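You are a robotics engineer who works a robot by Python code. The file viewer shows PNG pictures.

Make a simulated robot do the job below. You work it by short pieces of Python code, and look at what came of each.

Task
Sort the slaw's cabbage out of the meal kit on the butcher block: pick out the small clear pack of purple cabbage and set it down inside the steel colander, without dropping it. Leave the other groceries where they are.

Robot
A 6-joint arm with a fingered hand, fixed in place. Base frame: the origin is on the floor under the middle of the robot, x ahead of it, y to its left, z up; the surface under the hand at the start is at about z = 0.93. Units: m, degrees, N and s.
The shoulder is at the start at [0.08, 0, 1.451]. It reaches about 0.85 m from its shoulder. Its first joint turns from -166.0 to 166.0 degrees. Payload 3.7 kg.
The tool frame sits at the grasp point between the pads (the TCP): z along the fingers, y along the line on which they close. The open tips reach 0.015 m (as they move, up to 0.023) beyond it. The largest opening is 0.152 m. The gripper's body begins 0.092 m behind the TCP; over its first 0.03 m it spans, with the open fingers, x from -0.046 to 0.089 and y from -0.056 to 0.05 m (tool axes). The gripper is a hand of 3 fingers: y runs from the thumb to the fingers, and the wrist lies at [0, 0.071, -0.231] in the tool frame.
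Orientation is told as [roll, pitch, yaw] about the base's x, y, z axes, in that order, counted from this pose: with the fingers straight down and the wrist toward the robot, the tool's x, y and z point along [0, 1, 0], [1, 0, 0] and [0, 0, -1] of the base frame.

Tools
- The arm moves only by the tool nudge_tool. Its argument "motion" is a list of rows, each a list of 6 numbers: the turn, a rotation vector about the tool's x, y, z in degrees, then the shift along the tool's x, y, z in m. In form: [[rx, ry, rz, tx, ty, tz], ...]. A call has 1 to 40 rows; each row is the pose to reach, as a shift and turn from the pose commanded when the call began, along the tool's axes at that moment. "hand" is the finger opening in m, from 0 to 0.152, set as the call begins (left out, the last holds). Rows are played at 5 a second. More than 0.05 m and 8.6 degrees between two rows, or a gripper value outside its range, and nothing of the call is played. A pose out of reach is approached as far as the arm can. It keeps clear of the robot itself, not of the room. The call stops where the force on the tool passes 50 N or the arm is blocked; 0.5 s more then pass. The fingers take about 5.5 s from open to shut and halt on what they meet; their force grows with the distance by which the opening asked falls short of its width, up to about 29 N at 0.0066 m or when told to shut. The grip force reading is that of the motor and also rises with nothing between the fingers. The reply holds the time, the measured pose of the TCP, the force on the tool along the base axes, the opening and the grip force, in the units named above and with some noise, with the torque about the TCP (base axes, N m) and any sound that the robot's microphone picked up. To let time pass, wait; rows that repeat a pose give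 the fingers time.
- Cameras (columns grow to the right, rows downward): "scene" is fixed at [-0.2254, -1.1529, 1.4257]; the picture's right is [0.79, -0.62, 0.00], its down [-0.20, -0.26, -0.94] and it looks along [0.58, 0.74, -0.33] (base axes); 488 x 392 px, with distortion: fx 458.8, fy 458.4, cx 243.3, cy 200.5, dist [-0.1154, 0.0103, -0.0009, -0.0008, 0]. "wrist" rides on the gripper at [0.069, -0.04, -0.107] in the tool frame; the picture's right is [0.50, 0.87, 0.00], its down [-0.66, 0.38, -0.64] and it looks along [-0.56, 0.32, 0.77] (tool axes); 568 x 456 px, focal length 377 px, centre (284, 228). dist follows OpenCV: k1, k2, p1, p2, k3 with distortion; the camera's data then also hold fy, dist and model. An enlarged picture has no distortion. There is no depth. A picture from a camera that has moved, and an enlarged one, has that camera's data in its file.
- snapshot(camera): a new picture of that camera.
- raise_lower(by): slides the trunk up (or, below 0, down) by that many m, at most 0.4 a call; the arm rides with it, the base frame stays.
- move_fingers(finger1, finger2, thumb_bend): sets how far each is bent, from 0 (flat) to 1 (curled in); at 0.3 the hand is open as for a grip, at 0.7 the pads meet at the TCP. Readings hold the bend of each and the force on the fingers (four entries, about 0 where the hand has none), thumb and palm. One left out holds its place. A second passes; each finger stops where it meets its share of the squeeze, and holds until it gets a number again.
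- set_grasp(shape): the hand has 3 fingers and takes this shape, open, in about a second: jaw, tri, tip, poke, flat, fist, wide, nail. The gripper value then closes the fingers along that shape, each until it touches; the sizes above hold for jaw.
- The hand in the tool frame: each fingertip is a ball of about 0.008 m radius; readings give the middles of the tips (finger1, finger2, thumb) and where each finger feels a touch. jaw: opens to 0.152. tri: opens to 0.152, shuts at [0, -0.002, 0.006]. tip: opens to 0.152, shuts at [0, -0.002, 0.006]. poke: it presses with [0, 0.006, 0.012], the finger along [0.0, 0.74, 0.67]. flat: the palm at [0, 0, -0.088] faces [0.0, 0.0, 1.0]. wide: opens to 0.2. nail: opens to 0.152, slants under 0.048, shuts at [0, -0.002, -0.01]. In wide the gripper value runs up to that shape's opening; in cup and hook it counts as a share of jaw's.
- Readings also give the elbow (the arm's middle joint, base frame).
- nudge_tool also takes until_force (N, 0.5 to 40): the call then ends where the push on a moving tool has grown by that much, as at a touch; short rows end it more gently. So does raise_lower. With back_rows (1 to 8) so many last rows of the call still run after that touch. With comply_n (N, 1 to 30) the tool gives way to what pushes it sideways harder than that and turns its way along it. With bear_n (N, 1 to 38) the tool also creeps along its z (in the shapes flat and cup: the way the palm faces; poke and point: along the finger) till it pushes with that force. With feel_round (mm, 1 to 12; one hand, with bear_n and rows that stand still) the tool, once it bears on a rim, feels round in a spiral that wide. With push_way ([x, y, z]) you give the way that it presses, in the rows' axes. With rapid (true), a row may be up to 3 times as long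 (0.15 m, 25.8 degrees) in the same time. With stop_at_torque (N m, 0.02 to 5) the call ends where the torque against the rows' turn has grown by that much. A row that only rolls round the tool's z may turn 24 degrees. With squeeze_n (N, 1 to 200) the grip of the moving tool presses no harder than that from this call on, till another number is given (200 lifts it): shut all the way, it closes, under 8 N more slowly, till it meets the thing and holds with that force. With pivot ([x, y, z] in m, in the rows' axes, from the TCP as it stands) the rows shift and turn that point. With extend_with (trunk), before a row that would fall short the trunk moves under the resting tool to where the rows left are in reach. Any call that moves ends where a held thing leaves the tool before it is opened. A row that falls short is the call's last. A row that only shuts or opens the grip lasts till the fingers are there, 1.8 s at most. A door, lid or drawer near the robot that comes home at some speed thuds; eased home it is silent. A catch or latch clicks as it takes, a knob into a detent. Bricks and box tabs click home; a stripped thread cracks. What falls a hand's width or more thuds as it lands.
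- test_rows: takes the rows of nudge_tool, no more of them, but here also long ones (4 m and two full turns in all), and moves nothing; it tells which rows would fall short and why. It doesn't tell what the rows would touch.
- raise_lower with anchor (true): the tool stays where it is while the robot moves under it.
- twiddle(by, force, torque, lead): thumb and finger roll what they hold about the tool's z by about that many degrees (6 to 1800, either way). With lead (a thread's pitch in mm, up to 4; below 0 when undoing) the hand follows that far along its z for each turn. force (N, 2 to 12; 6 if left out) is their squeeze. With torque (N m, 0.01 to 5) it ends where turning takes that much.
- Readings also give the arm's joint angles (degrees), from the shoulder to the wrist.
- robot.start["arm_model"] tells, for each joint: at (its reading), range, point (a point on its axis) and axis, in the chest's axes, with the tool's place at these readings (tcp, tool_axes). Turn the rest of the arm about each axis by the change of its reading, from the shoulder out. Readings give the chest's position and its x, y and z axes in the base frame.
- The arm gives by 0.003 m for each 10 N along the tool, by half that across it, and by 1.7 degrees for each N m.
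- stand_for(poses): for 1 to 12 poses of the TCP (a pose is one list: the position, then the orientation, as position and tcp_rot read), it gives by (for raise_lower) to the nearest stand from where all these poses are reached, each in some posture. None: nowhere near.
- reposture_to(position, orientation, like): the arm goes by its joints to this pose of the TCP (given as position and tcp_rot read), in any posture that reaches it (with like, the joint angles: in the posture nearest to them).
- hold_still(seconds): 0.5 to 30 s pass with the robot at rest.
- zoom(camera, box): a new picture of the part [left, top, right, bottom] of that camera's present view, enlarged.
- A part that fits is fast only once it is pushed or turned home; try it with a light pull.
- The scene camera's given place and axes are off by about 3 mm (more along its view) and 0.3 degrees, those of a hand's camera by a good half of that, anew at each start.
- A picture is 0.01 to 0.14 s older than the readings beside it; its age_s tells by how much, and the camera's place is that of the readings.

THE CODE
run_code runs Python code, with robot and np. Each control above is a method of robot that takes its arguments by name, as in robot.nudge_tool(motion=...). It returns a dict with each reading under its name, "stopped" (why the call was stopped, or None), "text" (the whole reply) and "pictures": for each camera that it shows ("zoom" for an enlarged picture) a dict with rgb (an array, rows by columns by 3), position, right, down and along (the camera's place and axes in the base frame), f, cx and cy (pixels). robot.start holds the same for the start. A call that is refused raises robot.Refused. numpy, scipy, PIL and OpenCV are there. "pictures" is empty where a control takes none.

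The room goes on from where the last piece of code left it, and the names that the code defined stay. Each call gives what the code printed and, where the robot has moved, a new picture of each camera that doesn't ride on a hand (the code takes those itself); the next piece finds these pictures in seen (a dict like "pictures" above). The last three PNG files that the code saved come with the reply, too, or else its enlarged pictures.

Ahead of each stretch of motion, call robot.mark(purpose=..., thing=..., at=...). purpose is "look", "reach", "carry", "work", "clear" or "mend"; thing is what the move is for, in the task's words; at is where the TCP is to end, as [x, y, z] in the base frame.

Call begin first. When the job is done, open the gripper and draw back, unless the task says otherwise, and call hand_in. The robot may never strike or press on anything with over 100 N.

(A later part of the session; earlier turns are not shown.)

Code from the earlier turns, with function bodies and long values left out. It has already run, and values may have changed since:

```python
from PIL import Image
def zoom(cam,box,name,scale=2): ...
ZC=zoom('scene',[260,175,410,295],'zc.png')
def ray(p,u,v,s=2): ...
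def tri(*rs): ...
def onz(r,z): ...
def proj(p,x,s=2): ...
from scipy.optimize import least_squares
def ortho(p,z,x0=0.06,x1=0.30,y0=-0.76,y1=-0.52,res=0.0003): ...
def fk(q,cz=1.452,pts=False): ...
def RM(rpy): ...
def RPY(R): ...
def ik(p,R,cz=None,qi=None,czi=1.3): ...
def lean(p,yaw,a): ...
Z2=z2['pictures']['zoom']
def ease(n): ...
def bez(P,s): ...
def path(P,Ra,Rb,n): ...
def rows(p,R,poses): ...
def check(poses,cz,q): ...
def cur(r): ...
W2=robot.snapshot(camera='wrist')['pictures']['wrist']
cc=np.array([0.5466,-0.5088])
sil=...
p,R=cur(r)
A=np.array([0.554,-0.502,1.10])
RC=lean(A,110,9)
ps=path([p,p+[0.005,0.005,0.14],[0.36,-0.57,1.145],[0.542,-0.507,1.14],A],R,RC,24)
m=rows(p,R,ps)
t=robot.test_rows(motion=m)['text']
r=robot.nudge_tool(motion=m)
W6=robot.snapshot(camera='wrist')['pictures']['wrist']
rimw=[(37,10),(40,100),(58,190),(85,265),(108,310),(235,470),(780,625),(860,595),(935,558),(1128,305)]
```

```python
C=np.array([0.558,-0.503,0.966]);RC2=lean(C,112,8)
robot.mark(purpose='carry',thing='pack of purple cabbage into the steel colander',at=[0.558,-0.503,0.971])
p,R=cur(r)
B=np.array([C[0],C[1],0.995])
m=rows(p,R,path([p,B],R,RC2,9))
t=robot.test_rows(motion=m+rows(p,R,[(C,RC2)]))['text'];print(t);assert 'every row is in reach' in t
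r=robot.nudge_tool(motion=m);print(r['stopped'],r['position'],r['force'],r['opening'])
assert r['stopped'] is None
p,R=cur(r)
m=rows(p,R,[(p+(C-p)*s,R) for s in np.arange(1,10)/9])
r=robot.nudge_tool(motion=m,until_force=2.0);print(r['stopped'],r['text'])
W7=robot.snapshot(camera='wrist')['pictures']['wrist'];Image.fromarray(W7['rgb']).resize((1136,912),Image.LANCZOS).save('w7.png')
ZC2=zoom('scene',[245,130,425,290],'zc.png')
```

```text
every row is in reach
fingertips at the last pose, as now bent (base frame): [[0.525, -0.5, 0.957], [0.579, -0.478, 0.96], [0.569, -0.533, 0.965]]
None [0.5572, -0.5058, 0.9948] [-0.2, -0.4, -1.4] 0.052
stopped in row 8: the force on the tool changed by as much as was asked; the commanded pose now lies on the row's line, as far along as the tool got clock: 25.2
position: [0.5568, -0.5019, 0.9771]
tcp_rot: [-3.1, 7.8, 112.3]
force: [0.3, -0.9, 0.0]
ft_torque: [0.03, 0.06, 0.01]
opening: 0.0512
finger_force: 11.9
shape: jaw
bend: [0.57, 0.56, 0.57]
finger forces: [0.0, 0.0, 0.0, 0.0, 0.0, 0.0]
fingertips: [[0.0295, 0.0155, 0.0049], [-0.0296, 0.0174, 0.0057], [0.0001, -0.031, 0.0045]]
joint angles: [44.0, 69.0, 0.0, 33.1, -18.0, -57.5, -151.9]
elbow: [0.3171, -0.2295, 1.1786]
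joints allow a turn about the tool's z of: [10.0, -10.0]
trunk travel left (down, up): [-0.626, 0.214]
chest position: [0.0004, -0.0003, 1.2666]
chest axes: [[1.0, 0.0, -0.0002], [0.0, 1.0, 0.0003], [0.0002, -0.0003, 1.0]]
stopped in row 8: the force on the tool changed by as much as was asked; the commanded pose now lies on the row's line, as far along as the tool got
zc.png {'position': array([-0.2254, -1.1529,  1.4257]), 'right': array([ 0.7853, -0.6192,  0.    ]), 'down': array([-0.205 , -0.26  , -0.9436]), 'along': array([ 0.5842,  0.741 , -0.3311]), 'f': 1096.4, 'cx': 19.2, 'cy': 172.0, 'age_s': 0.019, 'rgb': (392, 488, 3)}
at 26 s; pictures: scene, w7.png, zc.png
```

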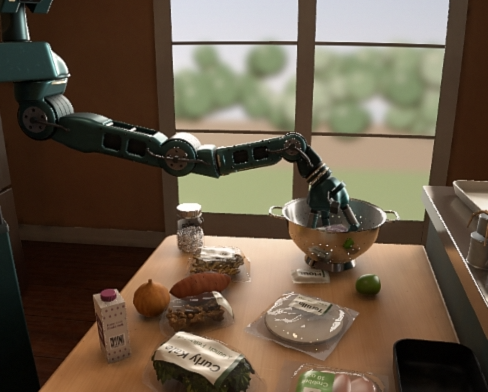

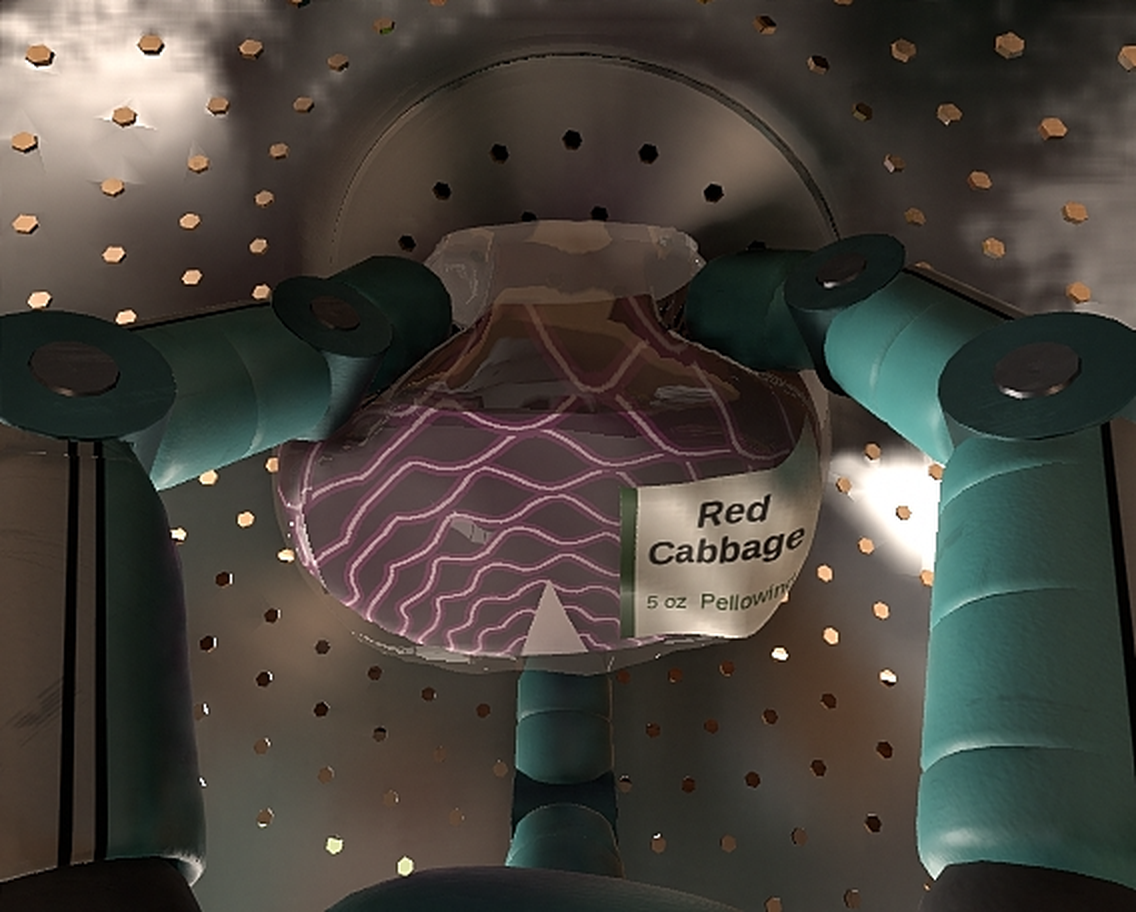

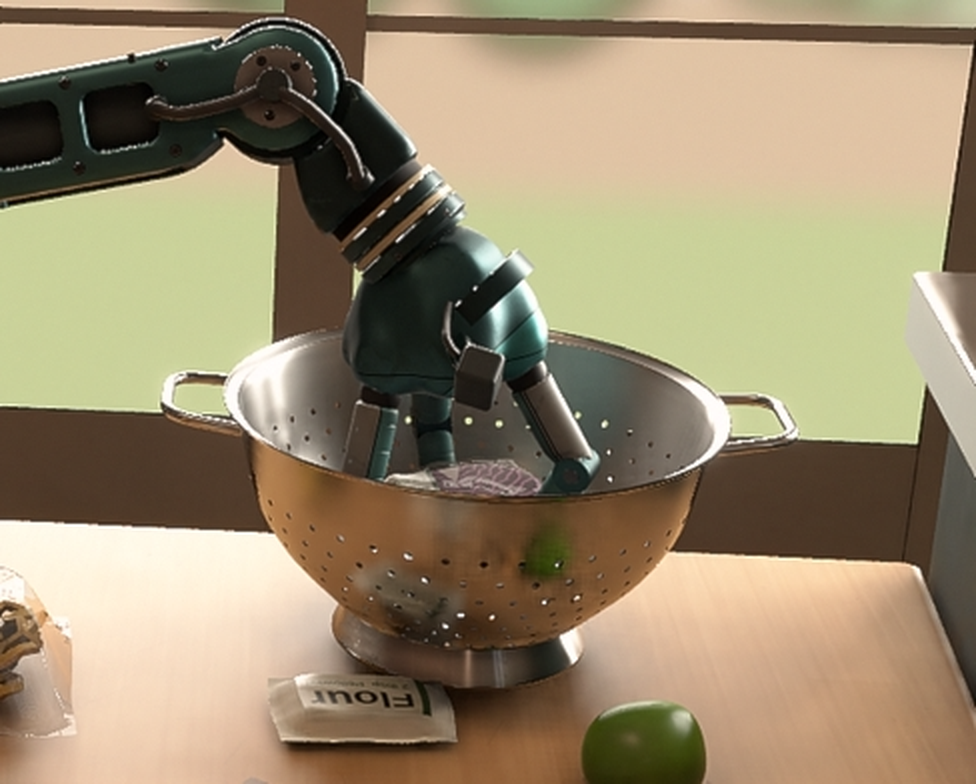

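```python
for z in (0.94,0.945,0.95,0.955):
    P=np.array([onz(ray(W7,*a),z)[:2] for a in [(570,53),(420,100),(340,215),(700,88),(800,175),(835,235)]])
    s=least_squares(lambda q:np.linalg.norm(P-q[:2],axis=1)-q[2],[0.56,-0.5,0.05]);print('bottom',z,s.x)
END=np.array([0.50,-0.46,1.18])
robot.mark(purpose='clear',thing='pack of purple cabbage',at=[float(x) for x in END])
r=robot.nudge_tool(motion=[[0]*6],hand=0.10);print(r['stopped'],r['text'])
W8=robot.snapshot(camera='wrist')['pictures']['wrist'];Image.fromarray(W8['rgb']).resize((1136,912),Image.LANCZOS).save('w8.png')
```

```text
bottom 0.94 [ 0.5651 -0.4995  0.0564]
bottom 0.945 [ 0.5628 -0.5013  0.0545]
bottom 0.95 [ 0.5606 -0.5032  0.0526]
bottom 0.955 [ 0.5583 -0.5051  0.0507]
None clock: 26.9
position: [0.5571, -0.5018, 0.9776]
tcp_rot: [-3.1, 7.8, 112.1]
force: [0.3, -0.2, 1.6]
mean force: [0.34, -0.17, 0.03]
ft_torque: [-0.01, 0.01, -0.02]
opening: 0.1004
finger_force: 0.0
shape: jaw
bend: [0.43, 0.43, 0.44]
finger forces: [0.9, 0.0, 0.0, 0.0, 0.1, 0.0]
fingertips: [[0.0509, 0.0292, 0.0057], [-0.0513, 0.03, 0.0053], [-0.0005, -0.0585, 0.0062]]
touch: [[0.0549, 0.0379, 0.0087], -, -]
joint angles: [44.0, 69.0, 0.0, 33.3, -18.0, -57.5, -151.9]
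elbow: [0.3171, -0.2295, 1.1786]
joints allow a turn about the tool's z of: [10.0, -10.0]
trunk travel left (down, up): [-0.626, 0.214]
chest position: [0.0004, -0.0001, 1.2666]
chest axes: [[1.0, 0.0, -0.0002], [0.0, 1.0, 0.0002], [0.0002, -0.0002, 1.0]]
at 27 s; pictures: scene, w8.png
```

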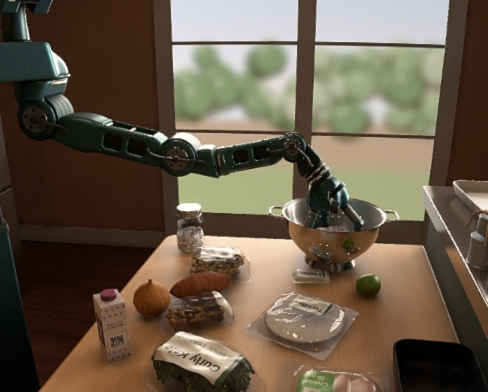

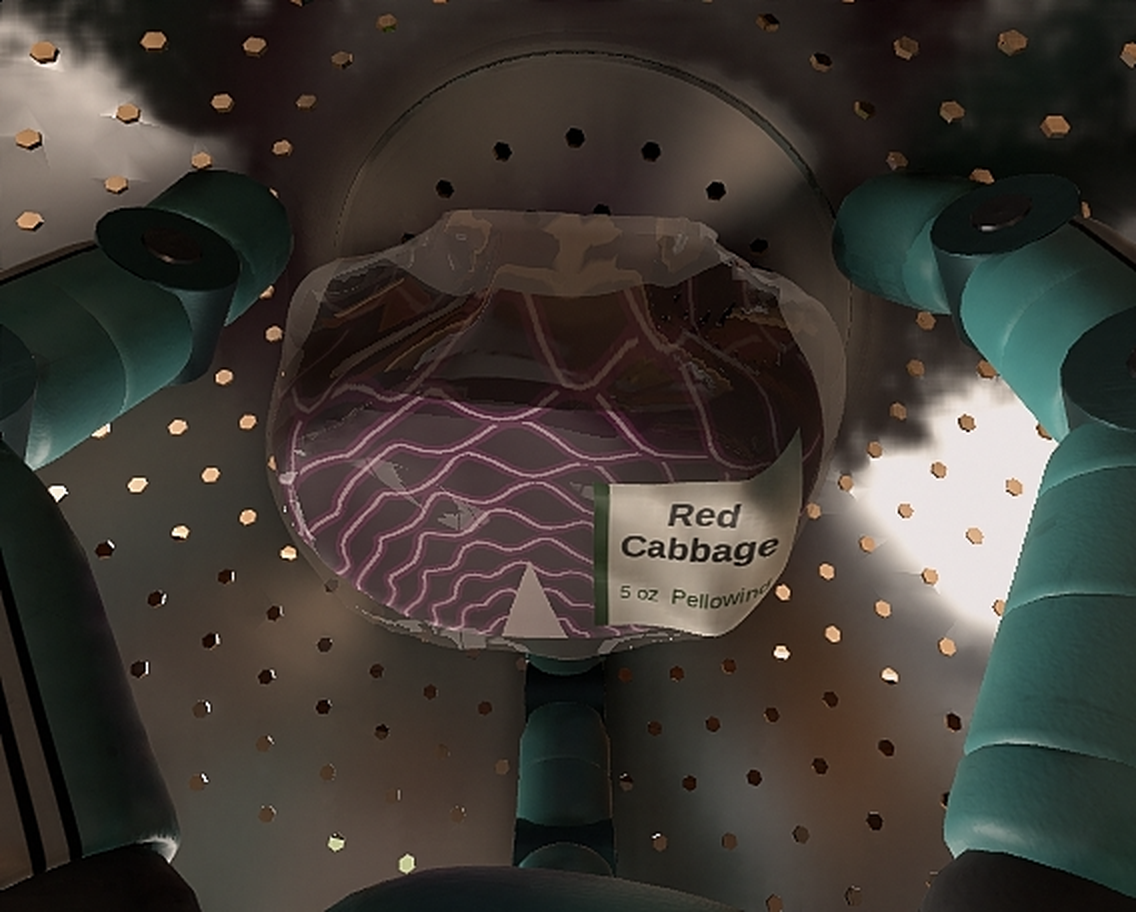

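```python
p,R=cur(r)
END=np.array([0.50,-0.48,1.18])
robot.mark(purpose='clear',thing='pack of purple cabbage',at=[float(x) for x in END])
n=13;ss=np.arange(1,n+1)/n;ss=0.7*ss*ss*(3-2*ss)+0.3*(1-(1-ss)**2)
ps=[(bez([p,p+[0,0,0.07],p+[-0.003,0.003,0.17],END],s),R) for s in ss]
print(np.array([a for a,_ in ps]))
m=rows(p,R,ps);t=robot.test_rows(motion=m)['text'];print(t);assert 'every row is in reach' in t
r=robot.nudge_tool(motion=m,hand=0.152);print(r['stopped'],r['text'])
W9=robot.snapshot(camera='wrist')['pictures']['wrist'];Image.fromarray(W9['rgb']).resize((1136,912),Image.LANCZOS).save('w9.png')
Z9=robot.zoom(camera='scene',box=[60,170,440,392])['pictures']['zoom']
Image.fromarray(np.hstack([Z2['rgb'],Z9['rgb']])).resize((1952,784),Image.LANCZOS).save('cmp.png')
```

```text
[[ 0.5571 -0.5018  0.9897]
 [ 0.5568 -0.5016  1.0062]
 [ 0.5562 -0.5012  1.0264]
 [ 0.5547 -0.5005  1.0495]
 [ 0.552  -0.4993  1.0738]
 [ 0.5478 -0.4975  1.098 ]
 [ 0.5417 -0.4951  1.1205]
 [ 0.5341 -0.4922  1.1399]
 [ 0.5252 -0.489   1.1555]
 [ 0.5161 -0.4857  1.1669]
 [ 0.508  -0.4828  1.1744]
 [ 0.5022 -0.4808  1.1786]
 [ 0.5    -0.48    1.18  ]]
every row is in reach
fingertips at the last pose, as now bent (base frame): [[0.444, -0.474, 1.169], [0.538, -0.435, 1.174], [0.524, -0.536, 1.183]]
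None clock: 30.0
position: [0.5023, -0.4807, 1.1822]
tcp_rot: [-3.1, 7.7, 112.2]
force: [-0.5, -0.4, 0.4]
ft_torque: [0.06, 0.0, -0.02]
opening: 0.1517
finger_force: 0.0
shape: jaw
bend: [0.3, 0.3, 0.3]
finger forces: [0.0, 0.1, 0.1, 0.0, 0.0, 0.1]
fingertips: [[0.073, 0.0427, 0.0063], [-0.0735, 0.042, 0.0056], [0.0005, -0.0847, 0.006]]
joint angles: [46.5, 77.8, 0.0, 60.6, -13.4, -92.1, -164.0]
elbow: [0.3134, -0.2482, 1.2308]
joints allow a turn about the tool's z of: [50.0, -10.0]
trunk travel left (down, up): [-0.626, 0.214]
chest position: [0.0002, -0.0001, 1.2666]
chest axes: [[1.0, 0.0, 0.0], [0.0, 1.0, 0.0001], [0.0, -0.0001, 1.0]]
at 30 s; pictures: scene, w9.png, cmp.png
```

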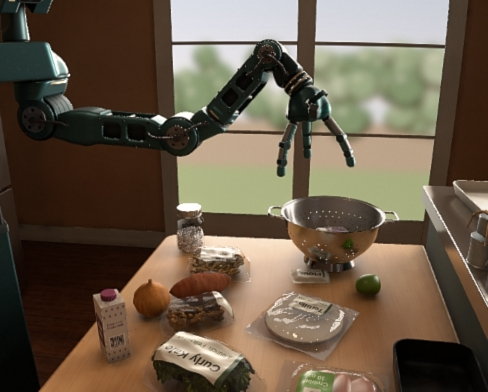

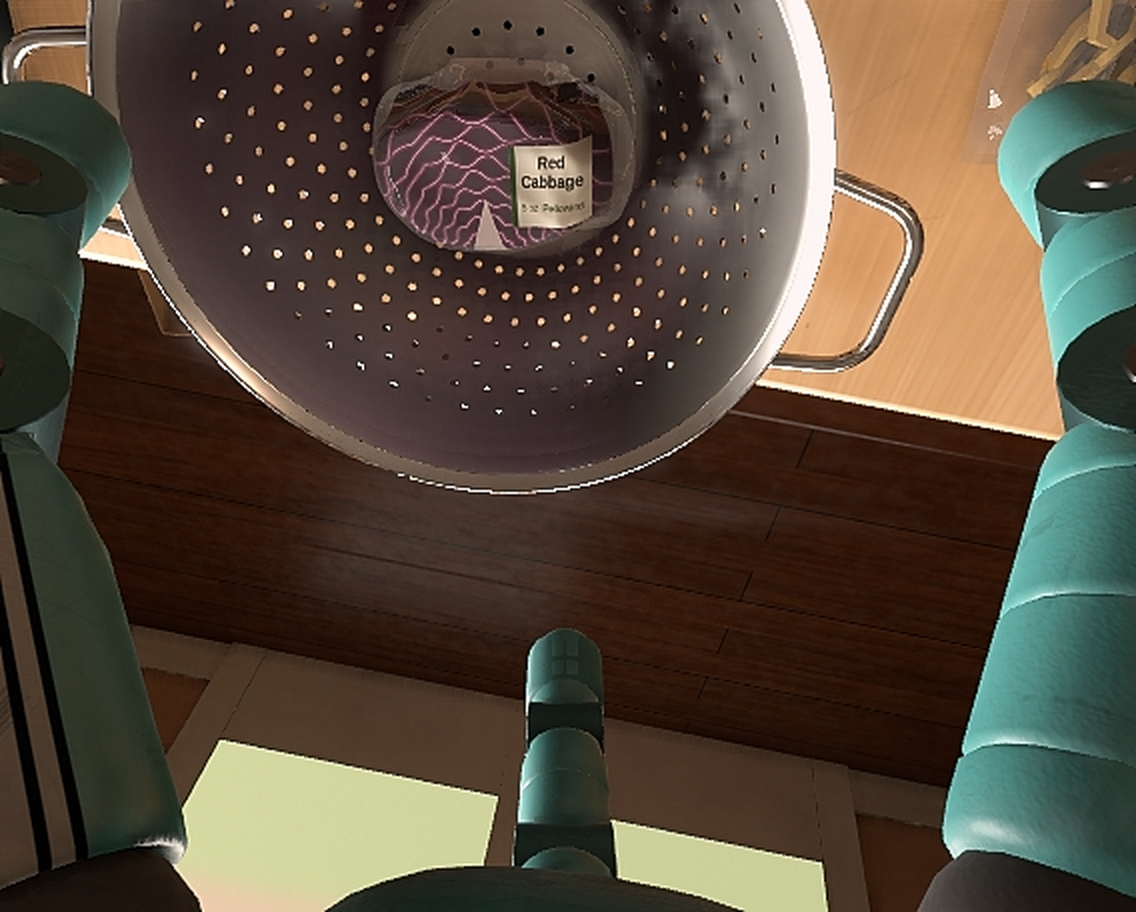

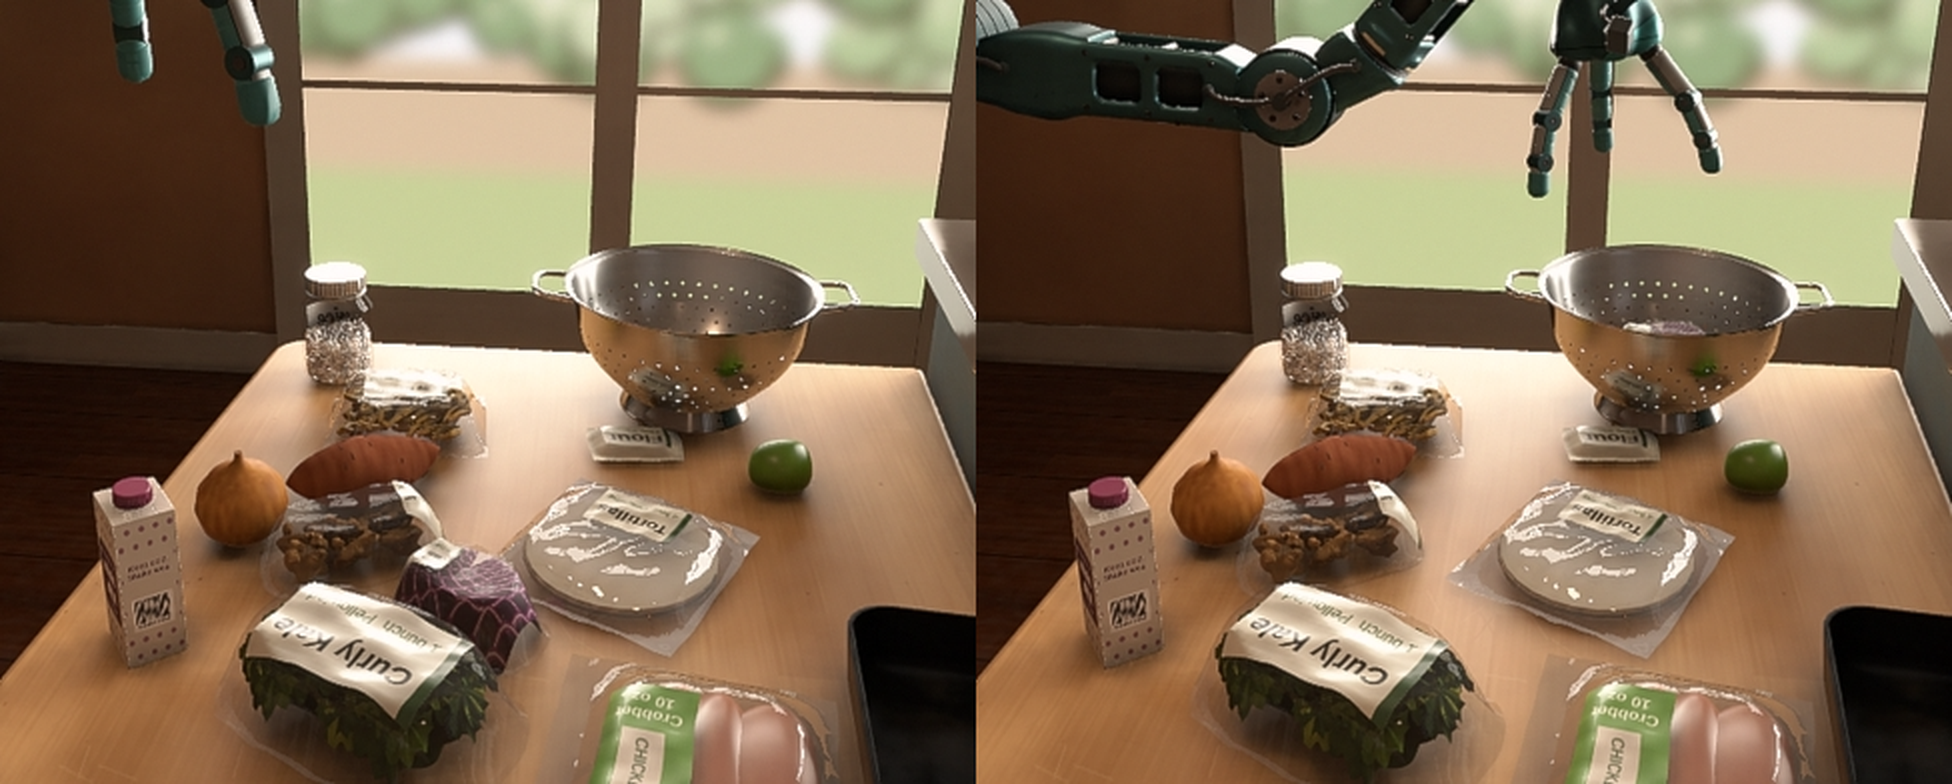

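Request:
hand_in()

```text
Handed in.
```

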